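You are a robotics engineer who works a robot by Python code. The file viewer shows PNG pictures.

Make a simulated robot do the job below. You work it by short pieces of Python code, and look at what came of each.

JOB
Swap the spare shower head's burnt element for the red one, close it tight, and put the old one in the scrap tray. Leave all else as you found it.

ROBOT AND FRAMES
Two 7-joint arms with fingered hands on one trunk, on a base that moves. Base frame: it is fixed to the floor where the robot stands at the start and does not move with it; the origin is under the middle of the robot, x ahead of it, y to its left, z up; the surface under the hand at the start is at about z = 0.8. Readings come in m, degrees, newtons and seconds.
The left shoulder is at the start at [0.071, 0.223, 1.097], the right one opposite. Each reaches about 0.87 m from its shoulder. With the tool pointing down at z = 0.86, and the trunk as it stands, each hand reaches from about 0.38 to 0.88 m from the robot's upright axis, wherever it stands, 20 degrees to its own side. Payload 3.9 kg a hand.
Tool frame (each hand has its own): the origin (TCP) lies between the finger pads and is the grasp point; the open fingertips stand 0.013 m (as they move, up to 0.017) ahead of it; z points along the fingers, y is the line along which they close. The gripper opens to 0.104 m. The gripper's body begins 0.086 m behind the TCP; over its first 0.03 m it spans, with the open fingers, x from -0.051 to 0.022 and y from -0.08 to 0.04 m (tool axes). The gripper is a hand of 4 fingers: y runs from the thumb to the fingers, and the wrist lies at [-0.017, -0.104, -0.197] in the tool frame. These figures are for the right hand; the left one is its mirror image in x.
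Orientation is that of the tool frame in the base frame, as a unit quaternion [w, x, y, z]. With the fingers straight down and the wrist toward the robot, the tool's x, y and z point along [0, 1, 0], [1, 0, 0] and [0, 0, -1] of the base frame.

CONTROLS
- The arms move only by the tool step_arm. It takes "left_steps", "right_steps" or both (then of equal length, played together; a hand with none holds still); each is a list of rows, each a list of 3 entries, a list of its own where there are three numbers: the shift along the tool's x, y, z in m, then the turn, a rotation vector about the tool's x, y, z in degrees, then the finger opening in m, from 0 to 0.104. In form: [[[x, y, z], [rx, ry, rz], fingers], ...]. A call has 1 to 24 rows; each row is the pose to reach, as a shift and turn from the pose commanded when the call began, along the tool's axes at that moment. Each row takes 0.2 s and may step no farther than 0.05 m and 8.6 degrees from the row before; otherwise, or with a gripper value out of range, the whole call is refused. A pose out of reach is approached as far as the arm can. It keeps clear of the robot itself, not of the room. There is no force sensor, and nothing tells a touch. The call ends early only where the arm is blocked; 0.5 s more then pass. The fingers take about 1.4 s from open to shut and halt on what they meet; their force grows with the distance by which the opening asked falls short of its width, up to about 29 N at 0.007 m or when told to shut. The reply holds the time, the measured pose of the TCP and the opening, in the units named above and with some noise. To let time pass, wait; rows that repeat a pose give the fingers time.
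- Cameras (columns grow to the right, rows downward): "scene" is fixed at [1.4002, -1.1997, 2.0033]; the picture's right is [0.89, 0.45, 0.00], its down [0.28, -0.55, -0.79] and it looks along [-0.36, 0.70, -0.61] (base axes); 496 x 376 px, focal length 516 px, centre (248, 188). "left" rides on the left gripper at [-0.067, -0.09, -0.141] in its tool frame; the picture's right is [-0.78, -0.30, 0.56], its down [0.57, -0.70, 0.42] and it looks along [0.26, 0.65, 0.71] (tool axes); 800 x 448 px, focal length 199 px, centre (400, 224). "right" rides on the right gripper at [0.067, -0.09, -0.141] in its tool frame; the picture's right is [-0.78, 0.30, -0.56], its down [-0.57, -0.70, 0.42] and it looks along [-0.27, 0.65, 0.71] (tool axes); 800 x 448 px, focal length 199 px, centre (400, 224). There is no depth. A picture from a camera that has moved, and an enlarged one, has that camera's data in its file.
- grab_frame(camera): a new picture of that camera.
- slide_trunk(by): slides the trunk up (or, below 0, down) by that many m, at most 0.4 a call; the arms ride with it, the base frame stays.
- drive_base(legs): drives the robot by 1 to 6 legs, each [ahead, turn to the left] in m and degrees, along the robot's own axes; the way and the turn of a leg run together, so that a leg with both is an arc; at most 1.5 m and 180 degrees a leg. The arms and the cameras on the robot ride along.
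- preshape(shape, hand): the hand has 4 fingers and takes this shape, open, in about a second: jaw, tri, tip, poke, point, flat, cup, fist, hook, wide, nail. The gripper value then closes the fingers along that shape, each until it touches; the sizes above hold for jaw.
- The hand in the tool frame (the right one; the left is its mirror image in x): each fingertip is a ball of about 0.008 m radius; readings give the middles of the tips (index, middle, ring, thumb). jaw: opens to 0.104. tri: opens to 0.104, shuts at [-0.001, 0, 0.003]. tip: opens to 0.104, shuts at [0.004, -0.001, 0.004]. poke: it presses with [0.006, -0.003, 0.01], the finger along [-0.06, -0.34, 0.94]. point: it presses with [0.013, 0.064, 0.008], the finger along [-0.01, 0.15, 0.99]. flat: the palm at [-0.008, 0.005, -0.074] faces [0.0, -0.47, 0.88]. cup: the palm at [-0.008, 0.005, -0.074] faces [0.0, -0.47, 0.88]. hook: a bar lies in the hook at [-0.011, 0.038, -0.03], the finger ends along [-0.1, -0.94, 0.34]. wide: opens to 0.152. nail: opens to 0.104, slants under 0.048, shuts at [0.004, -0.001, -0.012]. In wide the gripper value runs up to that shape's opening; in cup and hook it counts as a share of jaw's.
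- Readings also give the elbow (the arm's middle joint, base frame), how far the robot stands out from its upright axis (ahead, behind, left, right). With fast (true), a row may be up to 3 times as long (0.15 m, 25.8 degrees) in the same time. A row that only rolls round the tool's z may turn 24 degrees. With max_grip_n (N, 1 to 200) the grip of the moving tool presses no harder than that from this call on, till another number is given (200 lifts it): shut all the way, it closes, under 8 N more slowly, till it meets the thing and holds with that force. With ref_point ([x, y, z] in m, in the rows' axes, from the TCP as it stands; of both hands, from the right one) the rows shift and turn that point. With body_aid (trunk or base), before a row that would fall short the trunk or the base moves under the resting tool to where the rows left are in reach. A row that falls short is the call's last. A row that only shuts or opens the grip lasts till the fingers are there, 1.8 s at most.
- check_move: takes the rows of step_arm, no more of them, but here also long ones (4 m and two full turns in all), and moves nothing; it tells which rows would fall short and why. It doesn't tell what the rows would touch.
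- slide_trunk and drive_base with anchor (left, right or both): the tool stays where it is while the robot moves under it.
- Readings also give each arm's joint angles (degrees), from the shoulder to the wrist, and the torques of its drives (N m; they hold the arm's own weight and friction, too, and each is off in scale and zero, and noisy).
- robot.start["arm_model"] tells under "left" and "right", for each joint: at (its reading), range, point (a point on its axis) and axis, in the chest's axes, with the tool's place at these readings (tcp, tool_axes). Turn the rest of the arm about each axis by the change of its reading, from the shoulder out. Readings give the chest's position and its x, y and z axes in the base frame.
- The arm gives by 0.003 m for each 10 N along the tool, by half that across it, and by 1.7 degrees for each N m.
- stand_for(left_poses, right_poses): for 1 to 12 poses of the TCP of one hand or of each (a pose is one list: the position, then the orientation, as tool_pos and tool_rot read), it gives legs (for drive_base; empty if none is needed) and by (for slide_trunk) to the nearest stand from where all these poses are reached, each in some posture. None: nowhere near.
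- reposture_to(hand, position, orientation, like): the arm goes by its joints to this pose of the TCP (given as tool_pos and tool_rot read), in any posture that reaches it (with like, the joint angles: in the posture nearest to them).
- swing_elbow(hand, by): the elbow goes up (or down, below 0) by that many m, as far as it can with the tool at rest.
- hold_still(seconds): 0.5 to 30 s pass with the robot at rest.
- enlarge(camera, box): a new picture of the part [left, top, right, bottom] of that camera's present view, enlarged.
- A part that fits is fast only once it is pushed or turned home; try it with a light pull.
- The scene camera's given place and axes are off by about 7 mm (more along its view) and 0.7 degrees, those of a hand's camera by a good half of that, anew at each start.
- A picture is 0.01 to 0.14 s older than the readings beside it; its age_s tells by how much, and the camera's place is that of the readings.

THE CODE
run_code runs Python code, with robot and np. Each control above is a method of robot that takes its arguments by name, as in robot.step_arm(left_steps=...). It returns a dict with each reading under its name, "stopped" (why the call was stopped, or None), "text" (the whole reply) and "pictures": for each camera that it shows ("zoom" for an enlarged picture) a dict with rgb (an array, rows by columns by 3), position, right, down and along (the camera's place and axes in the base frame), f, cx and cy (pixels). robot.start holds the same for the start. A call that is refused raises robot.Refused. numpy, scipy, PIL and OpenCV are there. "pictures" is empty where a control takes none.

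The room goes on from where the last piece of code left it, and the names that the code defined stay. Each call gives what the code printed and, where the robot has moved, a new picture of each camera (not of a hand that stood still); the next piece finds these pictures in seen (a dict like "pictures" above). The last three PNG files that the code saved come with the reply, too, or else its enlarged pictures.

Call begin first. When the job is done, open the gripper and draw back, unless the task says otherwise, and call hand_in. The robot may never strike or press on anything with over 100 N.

Request:
begin()

```text
The code runs in /workdir/runs/start0.
time_s: 0.0
left_tool_pos: [0.4683, 0.3946, 1.0876]
left_tool_rot: [0.0, 0.708, 0.707, -0.001]
left_grip_width: 0.1034
left_shape: jaw
left_fingertips: [[-0.0122, 0.0588, 0.0044], [0.0104, 0.0599, 0.0042], [0.0361, 0.06, 0.0002], [-0.0003, -0.0596, 0.0019]]
left_joint angles: [3.7, 80.3, 32.2, 126.0, 82.0, -93.8, 31.4]
left_joint torques: [7.64, 11.88, 8.42, -0.22, -0.97, 0.65, 0.03]
left_elbow: [0.1039, 0.5099, 1.0661]
right_tool_pos: [0.5008, -0.072, 1.0067]
right_tool_rot: [0.0, 0.707, 0.707, 0.0]
right_grip_width: 0.1036
right_shape: jaw
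right_fingertips: [[0.0126, 0.0584, 0.0023], [-0.0112, 0.0603, 0.004], [-0.0348, 0.0593, 0.0001], [0.0005, -0.0602, 0.0008]]
right_joint angles: [73.0, 61.8, -45.2, 116.3, -114.7, 93.7, -116.0]
right_joint torques: [14.6, 3.68, 7.24, -1.94, -0.04, -0.26, 0.02]
right_elbow: [0.3072, -0.4119, 1.124]
trunk travel left (down, up): [-0.55, 0.39]
robot x, y, heading: [-0.0022, 0.0002, -0.3]
stands out: [0.577, 0.235, 0.582, 0.483]
chest position: [0.0003, 0.0004, 1.0973]
chest axes: [[1.0, 0.0, -0.0002], [0.0, 1.0, -0.0001], [0.0002, 0.0001, 1.0]]
at 0 s; pictures: scene, right, left
```

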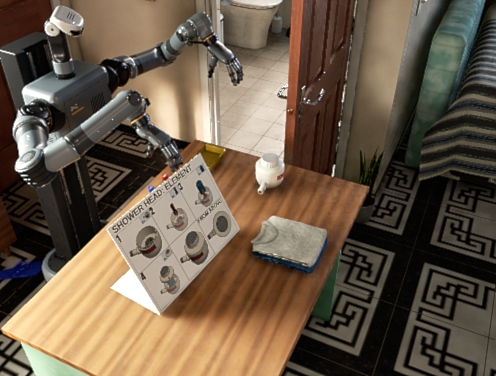

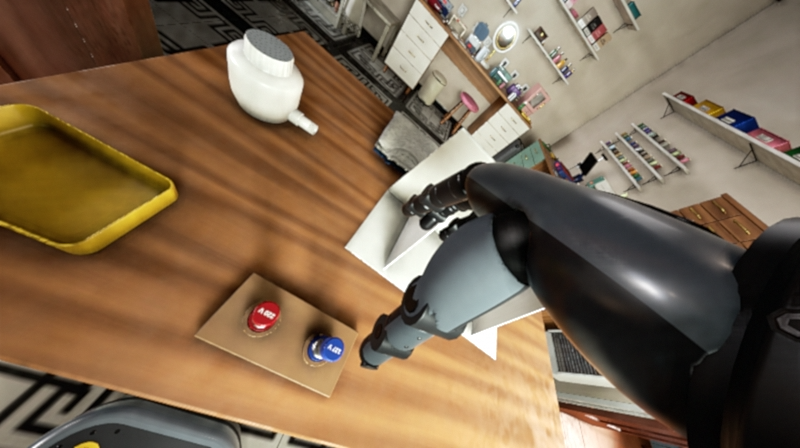

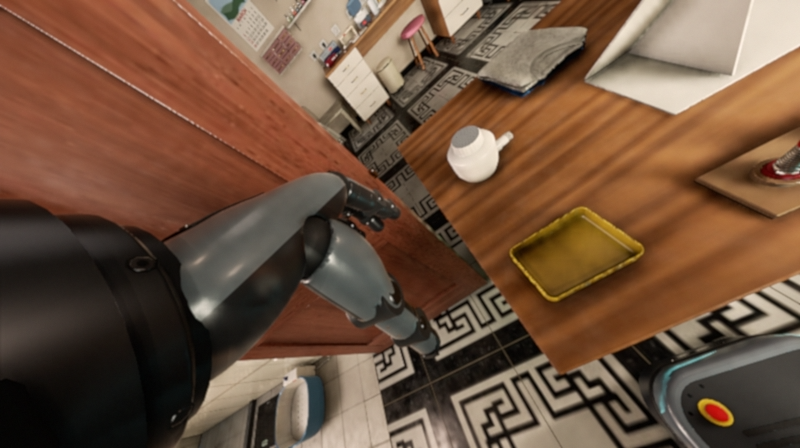

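```python
from PIL import Image
import json
print(robot.start.keys())
print(json.dumps(robot.start['arm_model'],default=str))
def save(p,name):
    Image.fromarray(np.asarray(p['rgb']).astype(np.uint8)).save(name)
r=robot.enlarge(camera='scene',box=[100,145,250,320]); save(r['pictures']['zoom'],'z1.png'); print(r['text'])
r=robot.enlarge(camera='scene',box=[235,140,305,205]); save(r['pictures']['zoom'],'z2.png')
r=robot.enlarge(camera='right',box=[200,10,340,150]); save(r['pictures']['zoom'],'z3.png')
```

```text
dict_keys(['stopped', 'text', 'time_s', 'left_tool_pos', 'left_tool_rot', 'left_grip_width', 'left_shape', 'left_fingertips', 'left_joint angles', 'left_joint torques', 'left_elbow', 'right_tool_pos', 'right_tool_rot', 'right_grip_width', 'right_shape', 'right_fingertips', 'right_joint angles', 'right_joint torques', 'right_elbow', 'trunk travel left (down, up)', 'robot x, y, heading', 'stands out', 'chest position', 'chest axes', 'pictures', 'arm_model'])
{"left": {"at": [3.67, 80.29, 32.24, 126.04, 81.96, -93.76, 31.38], "range": [[-66.0, 170.0], [-23.0, 147.0], [-147.0, 147.0], [2.0, 144.0], [-164.0, 164.0], [-115.0, 115.0], [-172.0, 172.0]], "point": [[0.0698, 0.1534, 0.0001], [0.0711, 0.2229, 0.0001], [0.0737, 0.3084, -0.0144], [0.1038, 0.5101, -0.0312], [0.1886, 0.4784, 0.0365], [0.3627, 0.4105, 0.1868], [0.3958, 0.4105, 0.1429]], "axis": [[0.0, -0.9553, -0.2956], [0.9979, -0.0189, 0.0613], [-0.029, -0.9854, 0.1677], [0.5808, -0.1531, -0.7995], [-0.6408, 0.5197, -0.565], [-0.4159, -0.8536, -0.3136], [-0.6019, 0.0, 0.7986]], "slides": [false, false, false, false, false, false, false], "tcp": [0.4672, 0.3938, -0.0098], "tool_axes": [[0.0001, 1.0, 0.0001], [1.0, -0.0001, 0.0001], [0.0001, 0.0001, -1.0]]}, "right": {"at": [73.03, 61.77, -45.2, 116.31, -114.72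, 93.74, -115.96], "range": [[-66.0, 170.0], [-23.0, 147.0], [-147.0, 147.0], [2.0, 144.0], [-164.0, 164.0], [-115.0, 115.0], [-172.0, 172.0]], "point": [[0.0698, -0.1536, 0.0001], [0.0895, -0.2189, 0.014], [0.1486, -0.2824, 0.0147], [0.3068, -0.4115, 0.0271], [0.3677, -0.3247, 0.0664], [0.3952, -0.0898, 0.1061], [0.4283, -0.0898, 0.0622]], "axis": [[0.0, -0.9554, 0.2954], [-0.2917, -0.2826, -0.9138], [0.6813, -0.732, 0.0089], [-0.2661, -0.2364, 0.9345], [0.3093, 0.8973, 0.315], [-0.718, 0.4376, -0.5413], [0.602, 0.0, -0.7985]], "slides": [false, false, false, false, false, false, false], "tcp": [0.4997, -0.073, -0.0904], "tool_axes": [[-0.0001, 1.0, -0.0001], [1.0, 0.0001, 0.0002], [0.0002, -0.0001, -1.0]]}}
2.15 times; it has an f, cx and cy of its own
at 0 s; pictures: z1.png, z2.png, z3.png
```

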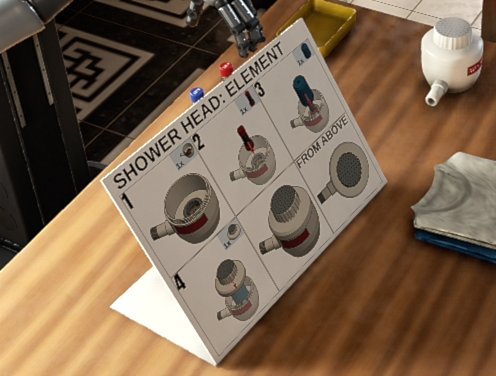

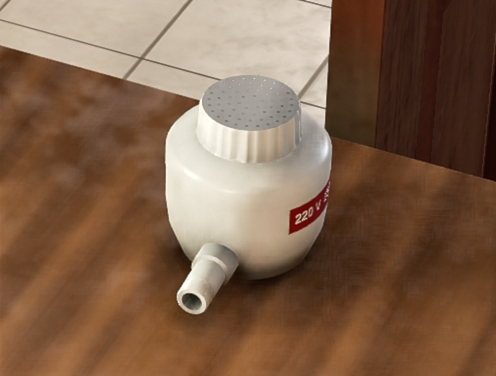

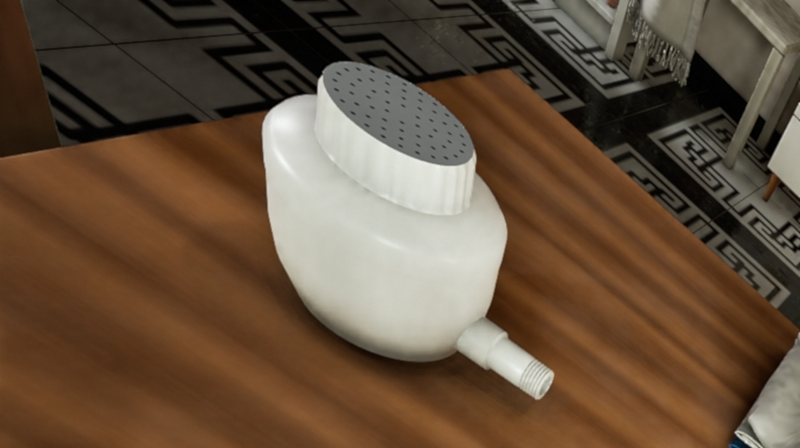

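```python
r=robot.enlarge(camera='scene',box=[110,195,190,275]); save(r['pictures']['zoom'],'z1.png'); print(r['text'])
r=robot.enlarge(camera='scene',box=[165,160,245,240]); save(r['pictures']['zoom'],'z2.png')
r=robot.enlarge(camera='scene',box=[135,225,225,305]); save(r['pictures']['zoom'],'z3.png')
```

```text
4.70 times; it has an f, cx and cy of its own
at 0 s; pictures: z1.png, z2.png, z3.png
```

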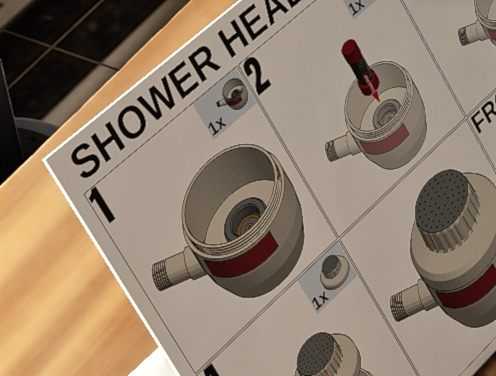

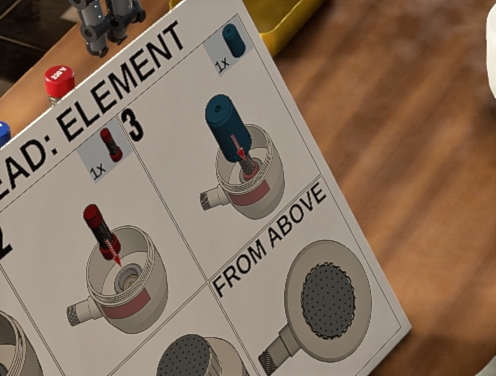

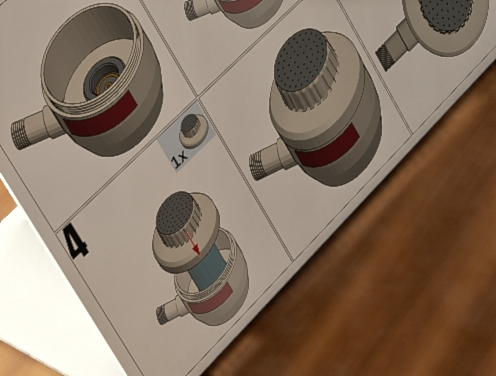

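```python
r=robot.enlarge(camera='scene',box=[185,168,225,208]); save(r['pictures']['zoom'],'z1.png'); print(r['text'])
r=robot.enlarge(camera='scene',box=[162,195,200,235]); save(r['pictures']['zoom'],'z2.png')
r=robot.enlarge(camera='right',box=[190,270,370,400]); save(r['pictures']['zoom'],'z3.png')
for k,p in robot.start['pictures'].items():
    print(k,{a:b for a,b in p.items() if a!='rgb'})
```

```text
9.40 times; it has an f, cx and cy of its own
scene {'position': array([ 1.4002, -1.1997,  2.0033]), 'right': array([0.8908, 0.4544, 0.    ]), 'down': array([ 0.2792, -0.5474, -0.7889]), 'along': array([-0.3584,  0.7028, -0.6145]), 'f': 516.5, 'cx': 248.0, 'cy': 188.0, 'age_s': 0.044}
right {'position': array([ 0.4115, -0.0068,  1.1469]), 'right': array([ 0.2957, -0.7753,  0.5581]), 'down': array([-0.7011, -0.5729, -0.4246]), 'along': array([ 0.649 , -0.2657, -0.7129]), 'f': 198.9, 'cx': 400.0, 'cy': 224.0, 'age_s': 0.046}
left {'position': array([0.3765, 0.326 , 1.2276]), 'right': array([-0.2965, -0.7755, -0.5574]), 'down': array([-0.7011,  0.5731, -0.4243]), 'along': array([ 0.6485,  0.2649, -0.7136]), 'f': 198.9, 'cx': 400.0, 'cy': 224.0, 'age_s': 0.02}
at 0 s; pictures: z1.png, z2.png, z3.png
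```

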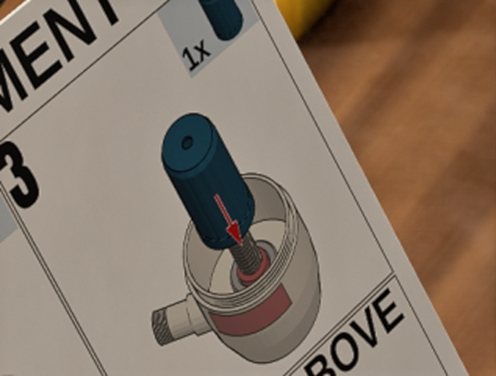

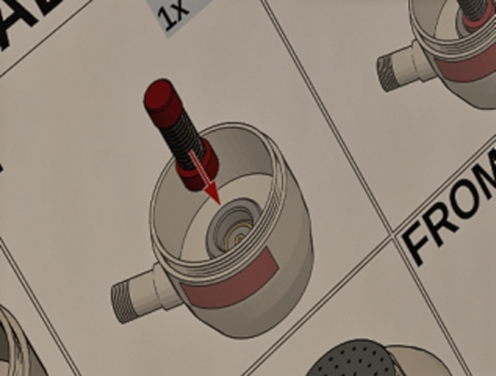

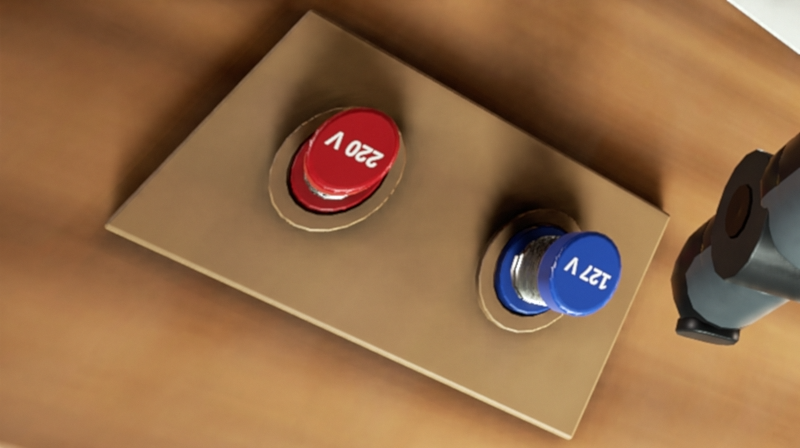

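```python
from scipy.spatial.transform import Rotation as Rot
import cv2
np.set_printoptions(precision=4,suppress=True,linewidth=160)
def ray(p,u,v):
    d=np.array(p['along'])+np.array(p['right'])*(u-p['cx'])/p['f']+np.array(p['down'])*(v-p['cy'])/p['f']
    return np.array(p['position']),d/np.linalg.norm(d)
def onz(p,u,v,z):
    o,d=ray(p,u,v); return o+d*(z-o[2])/d[2]
def proj(p,X):
    d=np.asarray(X)-np.array(p['position']); z=d@np.array(p['along'])
    return np.stack([p['cx']+p['f']*(d@np.array(p['right']))/z,p['cy']+p['f']*(d@np.array(p['down']))/z],-1)
def tri(*obs):
    A=np.zeros((3,3));b=np.zeros(3);rs=[]
    for p,u,v in obs:
        o,d=ray(p,u,v);M=np.eye(3)-np.outer(d,d);A+=M;b+=M@o;rs.append((o,M))
    X=np.linalg.solve(A,b)
    return X,np.array([np.linalg.norm(M@(X-o)) for o,M in rs])
def zoom(cam,box,name=None):
    p=robot.enlarge(camera=cam,box=[int(b) for b in box])['pictures']['zoom']
    if name: save(p,name)
    return p
zs=zoom('scene',[235,140,305,205]); zr=zoom('right',[200,10,340,150]); zl=zoom('left',[430,110,530,195],'z1.png')
ze=zoom('right',[190,270,370,400]); zes=zoom('scene',[135,140,230,205],'z2.png'); zel=zoom('left',[680,110,800,230],'z3.png')
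print(tri((zs,249,102),(zr,396,113)))
print(tri((zs,192,301),(zr,544,385)))
```

```text
(array([0.7594, 0.2371, 0.9219]), array([0.0004, 0.0004]))
(array([0.769 , 0.1348, 0.8335]), array([0.0017, 0.0017]))
at 0 s; pictures: z1.png, z2.png, z3.png
```

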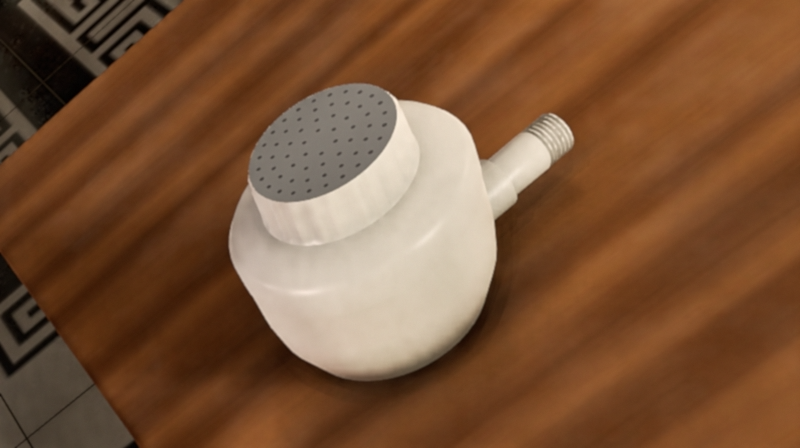

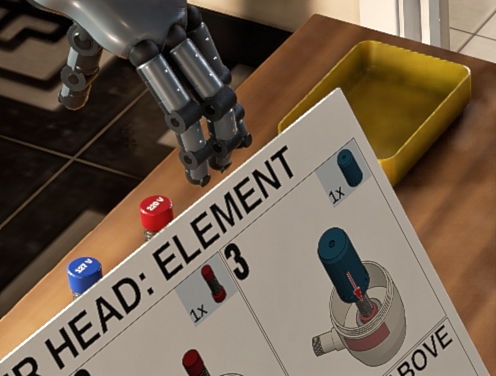

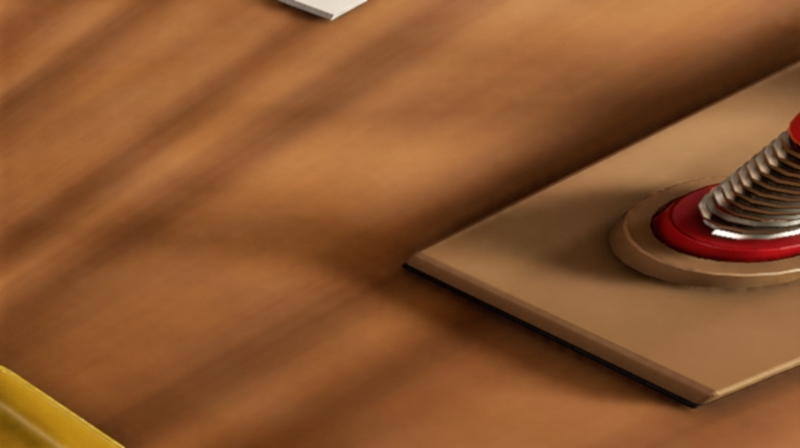

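```python
S=robot.start['pictures']
print('top',tri((zs,249,102),(zr,396,113),(zl,322,142)), tri((zr,396,113),(zl,322,142)))
print('red',tri((ze,352,151),(zes,156,206)))
print('blue',tri((ze,586,273),(zes,85,268)))
print('board c1',tri((ze,311,10),(zel,408,259)))
print('board c2',tri((ze,106,227),(zel,712,394)))
for n,uv in dict(c1=(311,10),c2=(106,227),c3=(570,437),c4=(669,216)).items(): print(n,onz(ze,*uv,0.805))
print('table corner far-left',tri((S['right'],305,31),(S['left'],399,148),(S['scene'],369,186)))
print('table corner near-left',tri((S['left'],560,373),(S['scene'],195.5,142.5)))
print('card foot',tri((S['right'],346,246),(S['left'],672,113)))
print('card foot2',tri((S['right'],496,358),(S['scene'],110,287)))
for uv in [(511,251),(583,207),(644,250),(552,300)]: print('tray',onz(S['left'],*uv,0.825))
for uv in [(177,190),(80,253),(25,104)]: print('tray',onz(S['right'],*uv,0.825))
print('card top L',tri((S['right'],464,128),(S['scene'],200,153)))
print('card bottom', onz(S['scene'],241,229,0.8), onz(S['scene'],160,315,0.8))
print('shirt',[onz(S['scene'],*uv,0.81) for uv in [(251,247),(273,217),(328,230),(308,270)]])
print('table',[onz(S['scene'],*uv,0.8) for uv in [(195.5,142.5),(369,186),(1,329)]])
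```

```text
top (array([0.7546, 0.2294, 0.9231]), array([0.0075, 0.0049, 0.0103])) (array([0.7388, 0.2247, 0.9317]), array([0.0032, 0.0032]))
red (array([ 0.4439, -0.0025,  0.8875]), array([0.0072, 0.0072]))
blue (array([ 0.4416, -0.0835,  0.8902]), array([0.0075, 0.0075]))
board c1 (array([0.4813, 0.0369, 0.8155]), array([0.0004, 0.0004]))
board c2 (array([0.4023, 0.039 , 0.8185]), array([0.0016, 0.0016]))
c1 [0.484  0.0383 0.805 ]
c2 [0.4002 0.0407 0.805 ]
c3 [ 0.3941 -0.1371  0.805 ]
c4 [ 0.477  -0.1404  0.805 ]
table corner far-left (array([1.1016, 0.3735, 0.8097]), array([0.0082, 0.0158, 0.0084]))
table corner near-left (array([0.3498, 0.3503, 0.802 ]), array([0.0076, 0.0076]))
card foot (array([ 0.5917, -0.0505,  0.81  ]), array([0.0012, 0.0012]))
card foot2 (array([ 0.5573, -0.4641,  0.8195]), array([0.0035, 0.0035]))
tray [0.5208 0.2925 0.825 ]
tray [0.5239 0.1577 0.825 ]
tray [0.43   0.1565 0.825 ]
tray [0.4241 0.2924 0.825 ]
tray [0.5227 0.1716 0.825 ]
tray [0.4252 0.166  0.825 ]
tray [0.5213 0.3221 0.825 ]
card top L (array([ 0.6428, -0.0552,  1.0791]), array([0.0033, 0.0033]))
card bottom [ 0.7812 -0.0389  0.8   ] [ 0.7431 -0.4692  0.8   ]
shirt [array([ 0.856 , -0.1109,  0.81  ]), array([0.8575, 0.0575, 0.81  ]), array([1.0525, 0.0815, 0.81  ]), array([ 1.0605, -0.121 ,  0.81  ])]
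table [array([0.3547, 0.3565, 0.8   ]), array([1.1034, 0.397 , 0.8   ]), array([ 0.3733, -0.7124,  0.8   ])]
at 0 s; pictures: none, as the robot has not moved
```

```python
import time
t=time.time()
for i in range(4):
    r=robot.grab_frame(camera='right')
    print(r.get('right_tool_pos'),r.get('right_tool_rot'),r['pictures']['right']['position'],r['pictures']['right']['along'],r.get('time_s'))
print(r.keys(),r['text'],time.time()-t)
print(zs['f'],zr['f'],zl['f'])
zoom('scene',[0,0,300,300],'z1.png')
zoom('left',[400,200,800,448],'z2.png')
zoom('left',[150,180,550,448],'z3.png')
```

```text
None None [ 0.4115 -0.0068  1.1469] [ 0.649  -0.2657 -0.7129] None
None None [ 0.4115 -0.0068  1.1469] [ 0.649  -0.2657 -0.7129] None
None None [ 0.4115 -0.0068  1.1469] [ 0.649  -0.2657 -0.7129] None
None None [ 0.4115 -0.0068  1.1469] [ 0.649  -0.2657 -0.7129] None
dict_keys(['stopped', 'text', 'taken', 'pictures']) taken 5.304470539093018
2987.9 636.6 1048.5
at 0 s; pictures: z1.png, z2.png, z3.png
```

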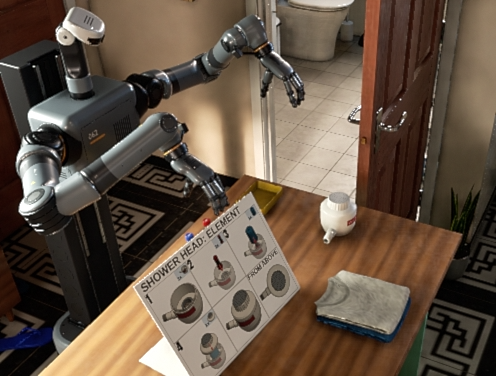

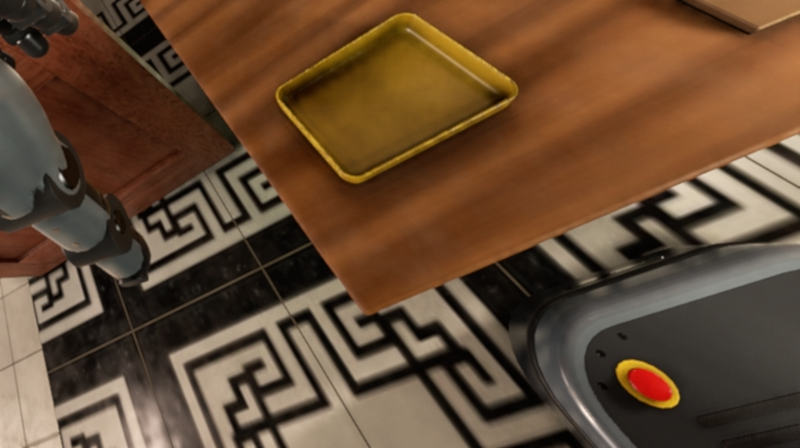

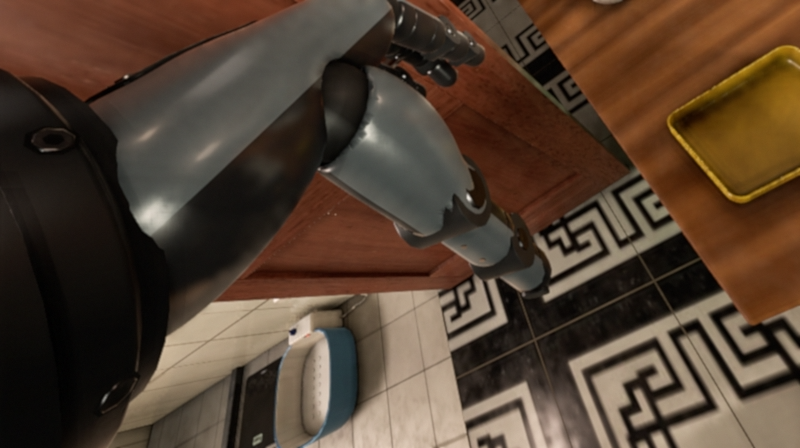

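```python
L=S['left']
def zb(box,u,v,W=800,H=448):
    # rough map from enlarged px to original px
    w=box[2]-box[0];h=box[3]-box[1];s=min(W/w,H/h);cx=(box[0]+box[2])/2;cy=(box[1]+box[3])/2
    return cx+(u-W/2)/s,cy+(v-H/2)/s
print('door bottom',onz(L,374,353,0.0),onz(L,488,280,0.0))
print('threshold',onz(L,374,355,0.0),onz(L,388,447,0.0))
print('wall',onz(S['scene'],170,137,0),onz(S['scene'],215,146,0),onz(S['scene'],130,128,0))
for z in (0.1,0.2,0.3): print('base',z,onz(L,643,380,z),onz(L,680,352,z),onz(L,790,336,z),onz(L,660,430,z))
print('door handle',tri((S['scene'],303,97),(S['scene'],303,97.001)) if 0 else '')
AM=robot.start['arm_model']
def fk(hand,q,full=False):
    m=AM[hand];R=np.eye(3);t=np.zeros(3);pts=[]
    for i in range(7):
        a=np.array(m['axis'][i]);a=a/np.linalg.norm(a);p=np.array(m['point'][i])
        pts.append(R@p+t)
        Ri=Rot.from_rotvec(a*np.radians(q[i]-m['at'][i])).as_matrix()
        t=R@(p-Ri@p)+t;R=R@Ri
    P=R@np.array(m['tcp'])+t;A=R@np.array(m['tool_axes']).T
    return (P,A,np.array(pts)) if full else (P,A)
print(fk('left',AM['left']['at'],True))
r=robot.hold_still(seconds=0.5);print(r['text'])
```

```text
door bottom [0.6882 1.3151 0.    ] [0.7403 0.4205 0.    ]
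threshold [0.6773 1.3182 0.    ] [0.2494 1.3396 0.    ]
wall [-0.543   1.3697  0.    ] [-0.1942  1.4149  0.    ] [-0.877   1.3389  0.    ]
base 0.1 [0.2044 0.1739 0.1   ] [0.2364 0.0344 0.1   ] [ 0.1959 -0.1883  0.1   ] [0.0977 0.233  0.1   ]
base 0.2 [0.2197 0.1874 0.2   ] [0.2488 0.0603 0.2   ] [ 0.2119 -0.1427  0.2   ] [0.1224 0.2412 0.2   ]
base 0.3 [0.2349 0.2009 0.3   ] [0.2612 0.0862 0.3   ] [ 0.2279 -0.0971  0.3   ] [0.1472 0.2495 0.3   ]
door handle 
(array([ 0.4672,  0.3938, -0.0098]), array([[ 0.0001,  1.    ,  0.0001],
       [ 1.    , -0.0001,  0.0001],
       [ 0.0001,  0.0001, -1.    ]]), array([[ 0.0698,  0.1534,  0.0001],
       [ 0.0711,  0.2229,  0.0001],
       [ 0.0737,  0.3084, -0.0144],
       [ 0.1038,  0.5101, -0.0312],
       [ 0.1886,  0.4784,  0.0365],
       [ 0.3627,  0.4105,  0.1868],
       [ 0.3958,  0.4105,  0.1429]]))
time_s: 0.5
left_tool_pos: [0.4683, 0.3946, 1.0876]
left_tool_rot: [0.0, 0.708, 0.707, -0.001]
left_grip_width: 0.1034
left_shape: jaw
left_fingertips: [[-0.0122, 0.0588, 0.0044], [0.0104, 0.0599, 0.0042], [0.0361, 0.06, 0.0002], [-0.0003, -0.0596, 0.0019]]
left_joint angles: [3.7, 80.3, 32.2, 126.0, 82.0, -93.8, 31.4]
left_joint torques: [7.48, 11.87, 8.24, -0.13, -0.97, 0.65, 0.03]
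left_elbow: [0.1039, 0.5099, 1.0661]
right_tool_pos: [0.5008, -0.072, 1.0066]
right_tool_rot: [0.0, 0.707, 0.707, 0.0]
right_grip_width: 0.1036
right_shape: jaw
right_fingertips: [[0.0126, 0.0584, 0.0023], [-0.0112, 0.0603, 0.004], [-0.0348, 0.0593, 0.0001], [0.0005, -0.0602, 0.0008]]
right_joint angles: [73.0, 61.8, -45.2, 116.3, -114.7, 93.7, -116.0]
right_joint torques: [14.76, 3.45, 7.41, -2.21, -0.01, -0.3, -0.04]
right_elbow: [0.3072, -0.4119, 1.124]
trunk travel left (down, up): [-0.55, 0.39]
robot x, y, heading: [-0.0022, 0.0002, -0.3]
stands out: [0.577, 0.235, 0.582, 0.483]
chest position: [0.0003, 0.0004, 1.0973]
chest axes: [[1.0, 0.0, -0.0001], [0.0, 1.0, -0.0001], [0.0001, 0.0001, 1.0]]
at 1 s; pictures: scene
```

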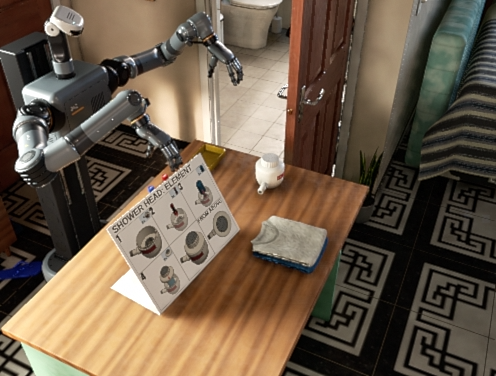

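```python
from scipy.optimize import least_squares
LAST=r
def quat2R(q): return Rot.from_quat([q[1],q[2],q[3],q[0]]).as_matrix()
def R2quat(R):
    q=Rot.from_matrix(R).as_quat(); return [float(q[3]),float(q[0]),float(q[1]),float(q[2])]
def meas(h,r=None):
    r=r or LAST
    return np.array(r[h+'_tool_pos'],float),quat2R(r[h+'_tool_rot'])
CMD={h:meas(h) for h in('left','right')}
GRIP={'left':0.104,'right':0.104}
def sync(h=None):
    for k in ([h] if h else ['left','right']): CMD[k]=meas(k)
R0=np.array([[0,1,0],[1,0,0],[0,0,-1.]])
def Rz(a): return Rot.from_euler('z',a,degrees=True).as_matrix()
def Rx(a): return Rot.from_euler('x',a,degrees=True).as_matrix()
def Ry(a): return Rot.from_euler('y',a,degrees=True).as_matrix()
def rows_for(h,poses,grips):
    p0,A0=CMD[h]
    return [[[float(x) for x in A0.T@(p-p0)],[float(x) for x in Rot.from_matrix(A0.T@A).as_rotvec(degrees=True)],float(g)] for (p,A),g in zip(poses,grips)]
def interp(p0,A0,p1,A1,step=0.03,ang=6,n=None):
    rv=Rot.from_matrix(A0.T@A1).as_rotvec()
    n=n or max(1,int(np.ceil(max(np.linalg.norm(p1-p0)/step,np.degrees(np.linalg.norm(rv))/ang))))
    return [(p0+(p1-p0)*k/n,A0@Rot.from_rotvec(rv*k/n).as_matrix()) for k in range(1,n+1)]
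def err(h):
    p,A=meas(h);pc,Ac=CMD[h]
    return (p-pc)*1000,Rot.from_matrix(A@Ac.T).as_rotvec(degrees=True)
def show(h):
    e=err(h)
    print(h,'pos',np.array(LAST[h+'_tool_pos']),'err mm',e[0].round(1),'deg',e[1].round(1),'grip',LAST[h+'_grip_width'],'q',LAST[h+'_joint angles'],'t',LAST['time_s'])
def play(h,poses,g=None,quiet=False,**kw):
    global LAST
    if g is None: g=GRIP[h]
    gs=list(g) if np.ndim(g) else [g]*len(poses)
    for i in range(0,len(poses),24):
        ps=poses[i:i+24]
        LAST=robot.step_arm(**{h+'_steps':rows_for(h,ps,gs[i:i+24])},**kw)
        GRIP[h]=gs[i:i+24][-1]
        CMD[h]=ps[-1]
        if LAST['stopped'] or 'short' in LAST['text']:
            print('STOPPED',LAST['stopped'],'|',LAST['text']);show(h);sync(h);return False
    if not quiet: show(h)
    return True
def move(h,p=None,A=None,g=None,step=0.03,ang=6,quiet=False,**kw):
    p0,A0=CMD[h]
    p=p0 if p is None else np.array(p,float);A=A0 if A is None else A
    return play(h,interp(p0,A0,p,A,step,ang),g,quiet,**kw)
def rel(h,d,**kw): return move(h,CMD[h][0]+np.array(d,float),**kw)
def grip(h,g,n=1,**kw): return play(h,[CMD[h]]*n,g,**kw)
def check(h,poses):
    return robot.check_move(**{h+'_steps':rows_for(h,poses,[GRIP[h]]*len(poses))})['text']
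VIEWS=[]
def snap(h,box=None,name=None):
    p=robot.grab_frame(camera=h)['pictures'][h] if box is None else zoom(h,box)
    p=dict(p);p['cam']=h
    if h!='scene': p['tool']=meas(h)
    if name: save(p,name)
    return p
for h in('left','right'):
    p=dict(S[h]);p['cam']=h;p['tool']=meas(h,robot.start);VIEWS.append(p)
print(check('left',[(np.array([0.33,0.50,0.97]),R0)]))
```

```text
every row is in reach
left fingertips at the last pose, as now bent (base frame): [[0.388, 0.487, 0.967], [0.389, 0.51, 0.966], [0.389, 0.534, 0.97], [0.269, 0.499, 0.969]]
at 1 s; pictures: scene
```

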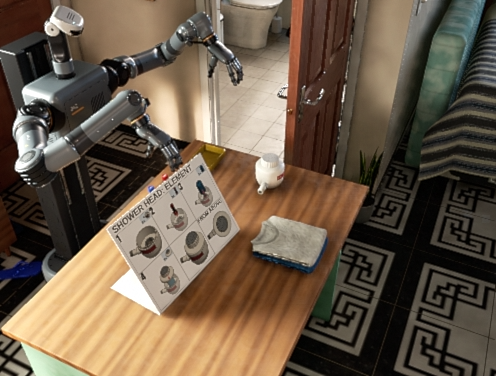

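```python
move('left',[0.33,0.50,0.97],Rz(0)@R0)
print(LAST['text'])
VIEWS.append(snap('left'))
```

```text
left pos [0.3273 0.4992 0.9691] err mm [-2.7 -0.8 -0.9] deg [-0.1 -0.1 -0.1] grip 0.1041 q [-26.1, 45.7, 58.8, 137.2, 75.4, -96.7, 2.6] t 2.5
time_s: 2.5
left_tool_pos: [0.3273, 0.4992, 0.9691]
left_tool_rot: [0.001, 0.708, 0.707, 0.0]
left_grip_width: 0.1041
left_shape: jaw
left_fingertips: [[-0.0122, 0.0588, 0.0044], [0.0104, 0.0599, 0.0042], [0.0361, 0.06, 0.0002], [-0.0003, -0.0596, 0.0019]]
left_joint angles: [-26.1, 45.7, 58.8, 137.2, 75.4, -96.7, 2.6]
left_joint torques: [1.61, 11.16, 6.23, 2.46, -0.61, 0.66, 0.1]
left_elbow: [-0.033, 0.4402, 0.9357]
right_tool_pos: [0.5011, -0.072, 1.0065]
right_tool_rot: [0.0, 0.707, 0.707, 0.0]
right_grip_width: 0.1036
right_shape: jaw
right_fingertips: [[0.0126, 0.0584, 0.0023], [-0.0112, 0.0603, 0.004], [-0.0348, 0.0593, 0.0001], [0.0005, -0.0602, 0.0008]]
right_joint angles: [73.0, 61.7, -45.2, 116.3, -114.7, 93.7, -116.0]
right_joint torques: [14.79, 3.31, 7.47, -2.1, -0.08, -0.31, 0.01]
right_elbow: [0.3072, -0.4119, 1.124]
left joints allow a turn about the tool's z of: [140.0, -30.0]
trunk travel left (down, up): [-0.55, 0.39]
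robot x, y, heading: [-0.0022, 0.0002, -0.3]
stands out: [0.578, 0.235, 0.552, 0.483]
chest position: [0.0003, 0.0003, 1.0973]
chest axes: [[1.0, 0.0001, -0.0002], [-0.0001, 1.0, 0.0], [0.0002, 0.0, 1.0]]
at 2 s; pictures: scene, left
```

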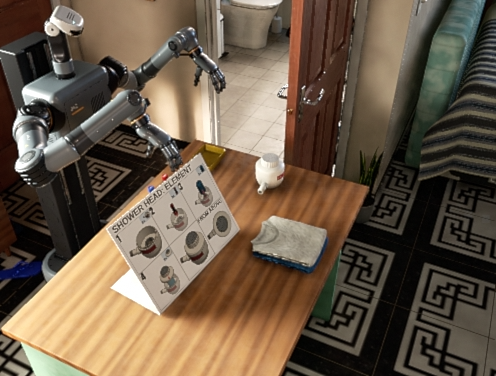

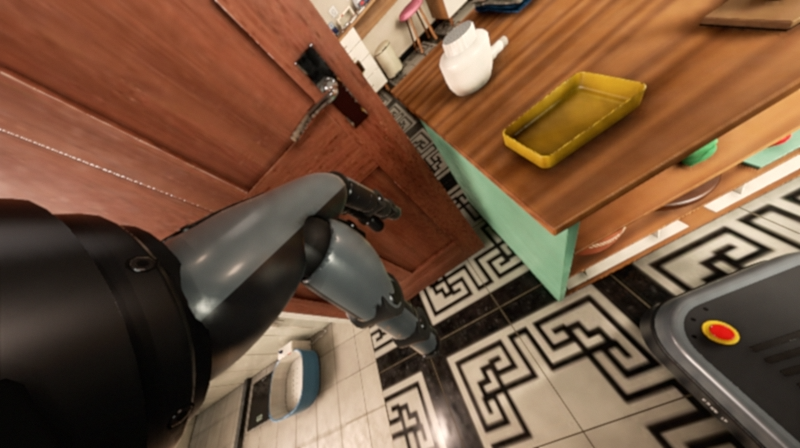

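```python
V=VIEWS[-1]
print('cab corner',onz(V,559,300,0),'front',onz(V,790,172,0.0))
print('door corner',onz(V,483,248,0.0),onz(L,488,280,0), tri((V,483,248),(L,488,280)))
print('handle',tri((V,329,88),(S['scene'],305,97)),tri((V,294,140),(S['scene'],302,108)))
print('table corner',tri((V,556,234),(L,560,373)))
print('table far corner',tri((V,391,92),(L,399,148)))
for z in (0.1,0.2): print('base',z,onz(V,643,325,z),onz(V,680,293,z),onz(V,795,253,z),onz(V,700,405,z))
zl2=snap('left',[420,10,540,105],'z1.png')
zoom('left',[250,20,420,160],'z2.png')
```

```text
cab corner [0.3596 0.316  0.    ] front [ 0.4035 -0.4909  0.    ]
door corner [0.7288 0.442  0.    ] [0.7403 0.4205 0.    ] (array([ 0.781 ,  0.4367, -0.126 ]), array([0.0072, 0.0072]))
handle (array([0.7739, 0.5066, 1.0277]), array([0.0179, 0.0179])) (array([0.7363, 0.6128, 0.9734]), array([0.0332, 0.0332]))
table corner (array([0.3421, 0.3465, 0.7898]), array([0.0005, 0.0005]))
table far corner (array([1.0983, 0.368 , 0.7981]), array([0.0033, 0.0033]))
base 0.1 [0.1952 0.1849 0.1   ] [0.2316 0.0449 0.1   ] [ 0.2163 -0.2093  0.1   ] [0.0118 0.2309 0.1   ]
base 0.2 [0.1994 0.2094 0.2   ] [0.2322 0.0833 0.2   ] [ 0.2184 -0.1457  0.2   ] [0.0342 0.2509 0.2   ]
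at 2 s; pictures: z1.png, z2.png
```

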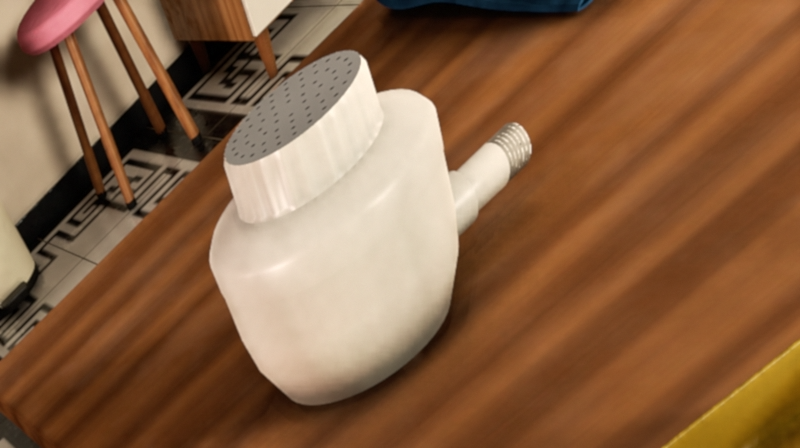

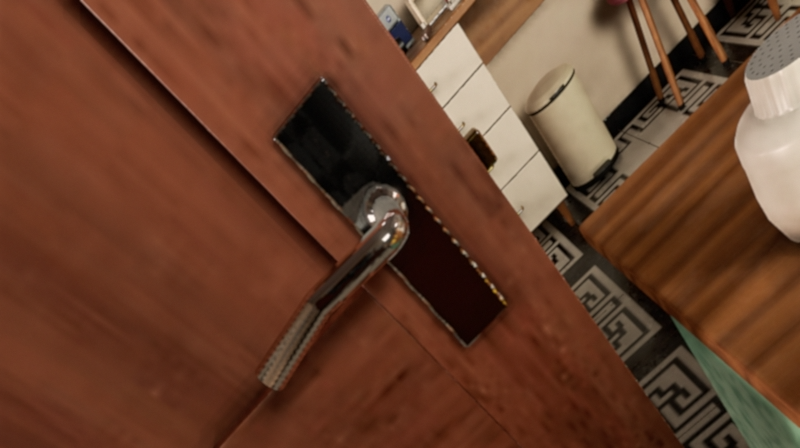

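```python
print(fk('left',LAST['left_joint angles'])[0]+np.array(LAST['chest position']))
print(check('right',[(np.array([0.42,-0.15,1.08]),R0)]))
move('right',[0.42,-0.15,1.08],R0)
VIEWS.append(snap('right'))
```

```text
[0.3276 0.4998 0.9687]
every row is in reach
right fingertips at the last pose, as now bent (base frame): [[0.478, -0.139, 1.077], [0.479, -0.162, 1.076], [0.478, -0.186, 1.08], [0.359, -0.151, 1.079]]
right pos [ 0.4203 -0.1515  1.0804] err mm [ 0.3 -1.5  0.4] deg [0. 0. 0.] grip 0.1039 q [68.0, 84.6, -27.5, 127.6, -94.0, 94.8, -121.1] t 3.9
at 4 s; pictures: scene, right
```

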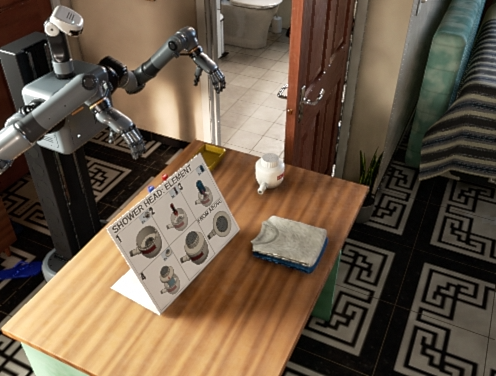

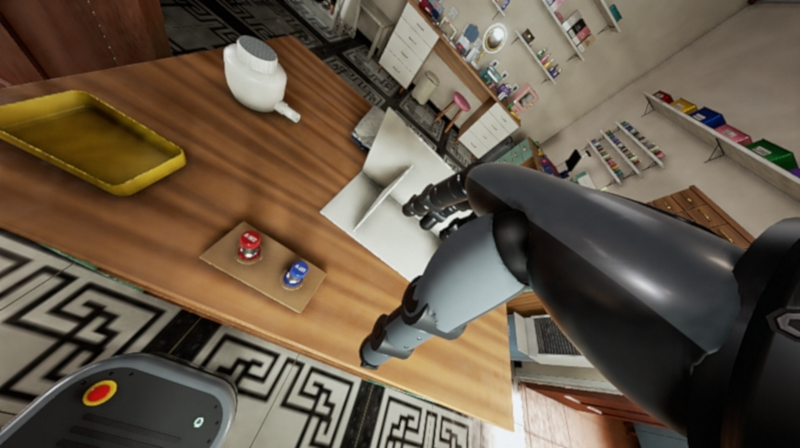

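```python
LAST=robot.drive_base(legs=[[0.075,0]])
print(LAST['text']);sync()
V2=[snap('left'),snap('right')]
```

```text
time_s: 5.2
left_tool_pos: [0.4077, 0.4998, 0.968]
left_tool_rot: [-0.001, 0.708, 0.706, -0.002]
left_grip_width: 0.1041
left_shape: jaw
left_fingertips: [[-0.0122, 0.0588, 0.0044], [0.0104, 0.0599, 0.0042], [0.0361, 0.06, 0.0002], [-0.0003, -0.0596, 0.0019]]
left_joint angles: [-26.1, 45.8, 58.8, 137.1, 75.4, -96.7, 2.7]
left_joint torques: [1.4, 11.03, 6.38, 2.6, -0.58, 0.65, 0.09]
left_elbow: [0.0461, 0.4432, 0.9306]
right_tool_pos: [0.5001, -0.1528, 1.0799]
right_tool_rot: [-0.001, 0.708, 0.707, -0.001]
right_grip_width: 0.1039
right_shape: jaw
right_fingertips: [[0.0126, 0.0584, 0.0023], [-0.0112, 0.0603, 0.004], [-0.0355, 0.0608, -0.0005], [0.0005, -0.0602, 0.0008]]
right_joint angles: [68.0, 84.6, -27.6, 127.4, -94.0, 94.8, -121.2]
right_joint torques: [10.43, 3.31, 5.71, -4.76, 0.1, -0.28, -0.08]
right_elbow: [0.2902, -0.4792, 1.1661]
trunk travel left (down, up): [-0.55, 0.39]
robot x, y, heading: [0.0781, -0.0013, 0.1]
stands out: [0.5, 0.235, 0.552, 0.546]
chest position: [0.08, -0.0007, 1.0969]
chest axes: [[1.0, -0.0019, -0.0019], [0.0019, 1.0, 0.0], [0.0019, 0.0, 1.0]]
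at 5 s; pictures: scene, right, left
```

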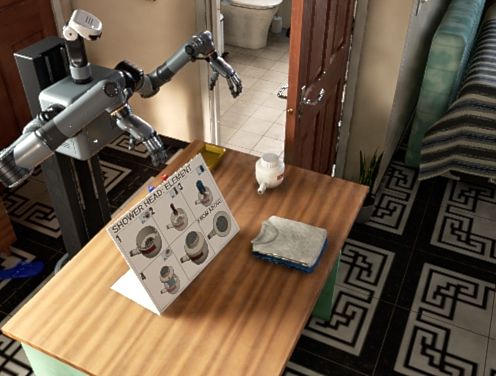

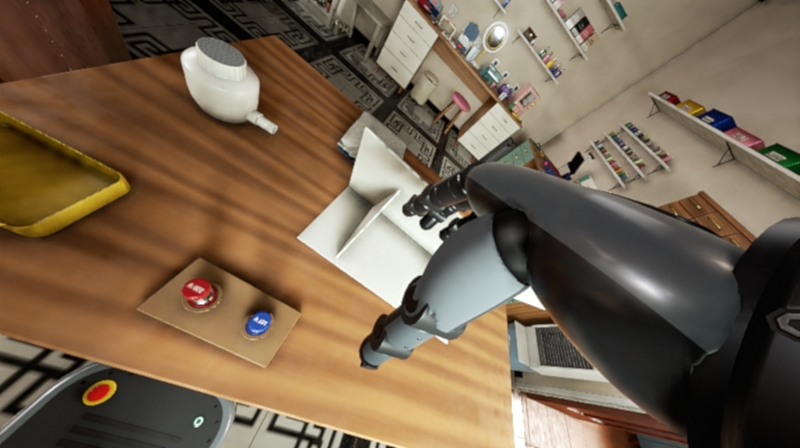

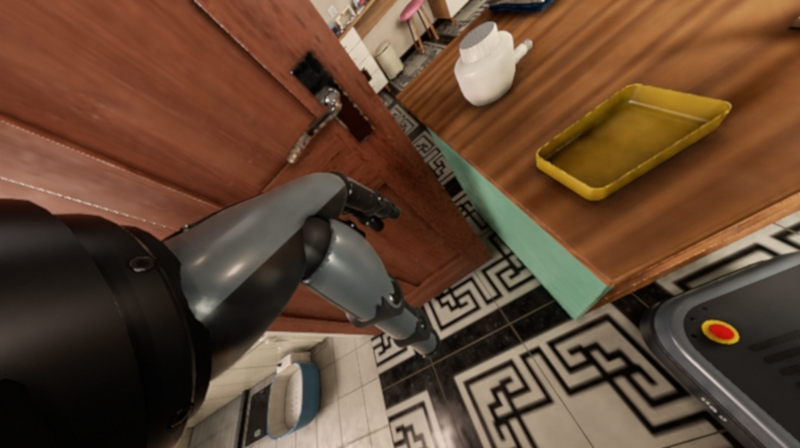

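```python
# nominal mounts from the start data
MOUNT={}
for h in('left','right'):
    Ts=[];Rs=[]
    for v in VIEWS+V2:
        if v['cam']!=h: continue
        p,A=v['tool'];C=np.stack([v['right'],v['down'],v['along']],1)
        Ts.append(A.T@(v['position']-p));Rs.append(A.T@C)
    print(h,np.array(Ts));MOUNT[h]=(np.mean(Ts,0),Rot.from_matrix(np.array(Rs)).mean().as_matrix())
def campred(h,pose=None):
    p,A=pose or meas(h);t,C=MOUNT[h];W=A@C
    return dict(position=p+A@t,right=W[:,0],down=W[:,1],along=W[:,2],f=198.9,cx=400,cy=224)
def look(h,X,w=134,name=None):
    c=S['scene'] if h=='scene' else campred(h)
    W,H=(496,376) if h=='scene' else (800,448)
    u,v=proj(c,X);hh=w*H/W
    u=np.clip(u,w/2,W-w/2);v=np.clip(v,hh/2,H-hh/2)
    p=snap(h,[round(u-w/2),round(v-hh/2),round(u+w/2),round(v+hh/2)],name)
    if h!='scene': p['cmd']=CMD[h];p['q']=LAST[h+'_joint angles']
    return p
def sheet(ps,name,cols=2,scale=1.0):
    ims=[np.asarray(p['rgb'] if isinstance(p,dict) else p).astype(np.uint8) for p in ps]
    H=max(i.shape[0] for i in ims);W=max(i.shape[1] for i in ims);rows=(len(ims)+cols-1)//cols
    o=np.zeros((rows*H,cols*W,3),np.uint8)
    for k,i in enumerate(ims): o[k//cols*H:k//cols*H+i.shape[0],k%cols*W:k%cols*W+i.shape[1]]=i
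    if scale!=1: o=cv2.resize(o,None,fx=scale,fy=scale,interpolation=cv2.INTER_AREA)
    Image.fromarray(o).save(name)
HEAD=np.array([0.75,0.23,0.88])
CAL=[]
def calview(h,w=200):
    f=snap(h);f['cmd']=CMD[h];f['q']=LAST[h+'_joint angles']
    z=look(h,HEAD,w)
    CAL.append(dict(h=h,full=f,zoom=z));return z
tl=[([0.50,0.38,1.05],Rz(-25)@R0),([0.62,0.27,1.05],Rz(-50)@R0),([0.70,0.24,1.03],Rz(-70)@R0),([0.68,0.23,1.03],Rz(-20)@R0),([0.62,0.17,1.04],Rz(15)@R0),([0.6,0.25,0.98],Ry(-30)@Rz(-20)@R0)]
print(check('left',[(np.array(p),A) for p,A in tl]))
```

```text
left [[-0.0689 -0.0919 -0.1398]
 [-0.067  -0.0894 -0.14  ]
 [-0.0678 -0.0908 -0.1403]]
right [[ 0.0652 -0.0893 -0.1402]
 [ 0.0672 -0.0901 -0.1404]
 [ 0.0665 -0.0897 -0.1397]]
every row is in reach
left fingertips at the last pose, as now bent (base frame): [[0.644, 0.218, 1.005], [0.652, 0.239, 1.008], [0.657, 0.262, 1.016], [0.55, 0.27, 0.952]]
at 5 s; pictures: scene
```

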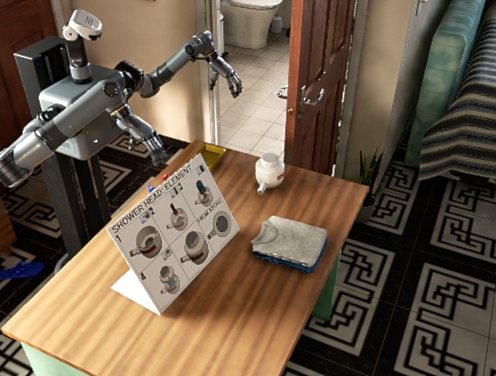

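```python
zz=[]
calview('left')
for p,A in tl[:3]:
    if not move('left',p,A): break
    print('elbow',LAST['left_elbow'])
    zz.append(calview('left'))
sheet(zz,'z1.png')
```

```text
left pos [0.4987 0.3786 1.0494] err mm [-1.3 -1.4 -0.6] deg [ 0.3 -0.2 -0.1] grip 0.1041 q [-5.4, 69.5, 43.0, 131.0, 93.0, -94.4, 6.4] t 6.9
elbow [0.1536, 0.5022, 1.0151]
left pos [0.6189 0.269  1.0539] err mm [-1.1 -1.   3.9] deg [0.2 0.1 0.2] grip 0.1041 q [40.0, 76.3, -8.4, 112.1, 100.0, -83.7, -7.6] t 8.5
elbow [0.2813, 0.4838, 1.0816]
left pos [0.6988 0.2406 1.0333] err mm [-1.2  0.6  3.3] deg [ 0.  -0.1 -0.2] grip 0.1041 q [59.0, 58.5, -22.3, 86.2, 98.3, -92.5, -33.2] t 9.9
elbow [0.3702, 0.4219, 1.0708]
at 10 s; pictures: scene, left, z1.png
```

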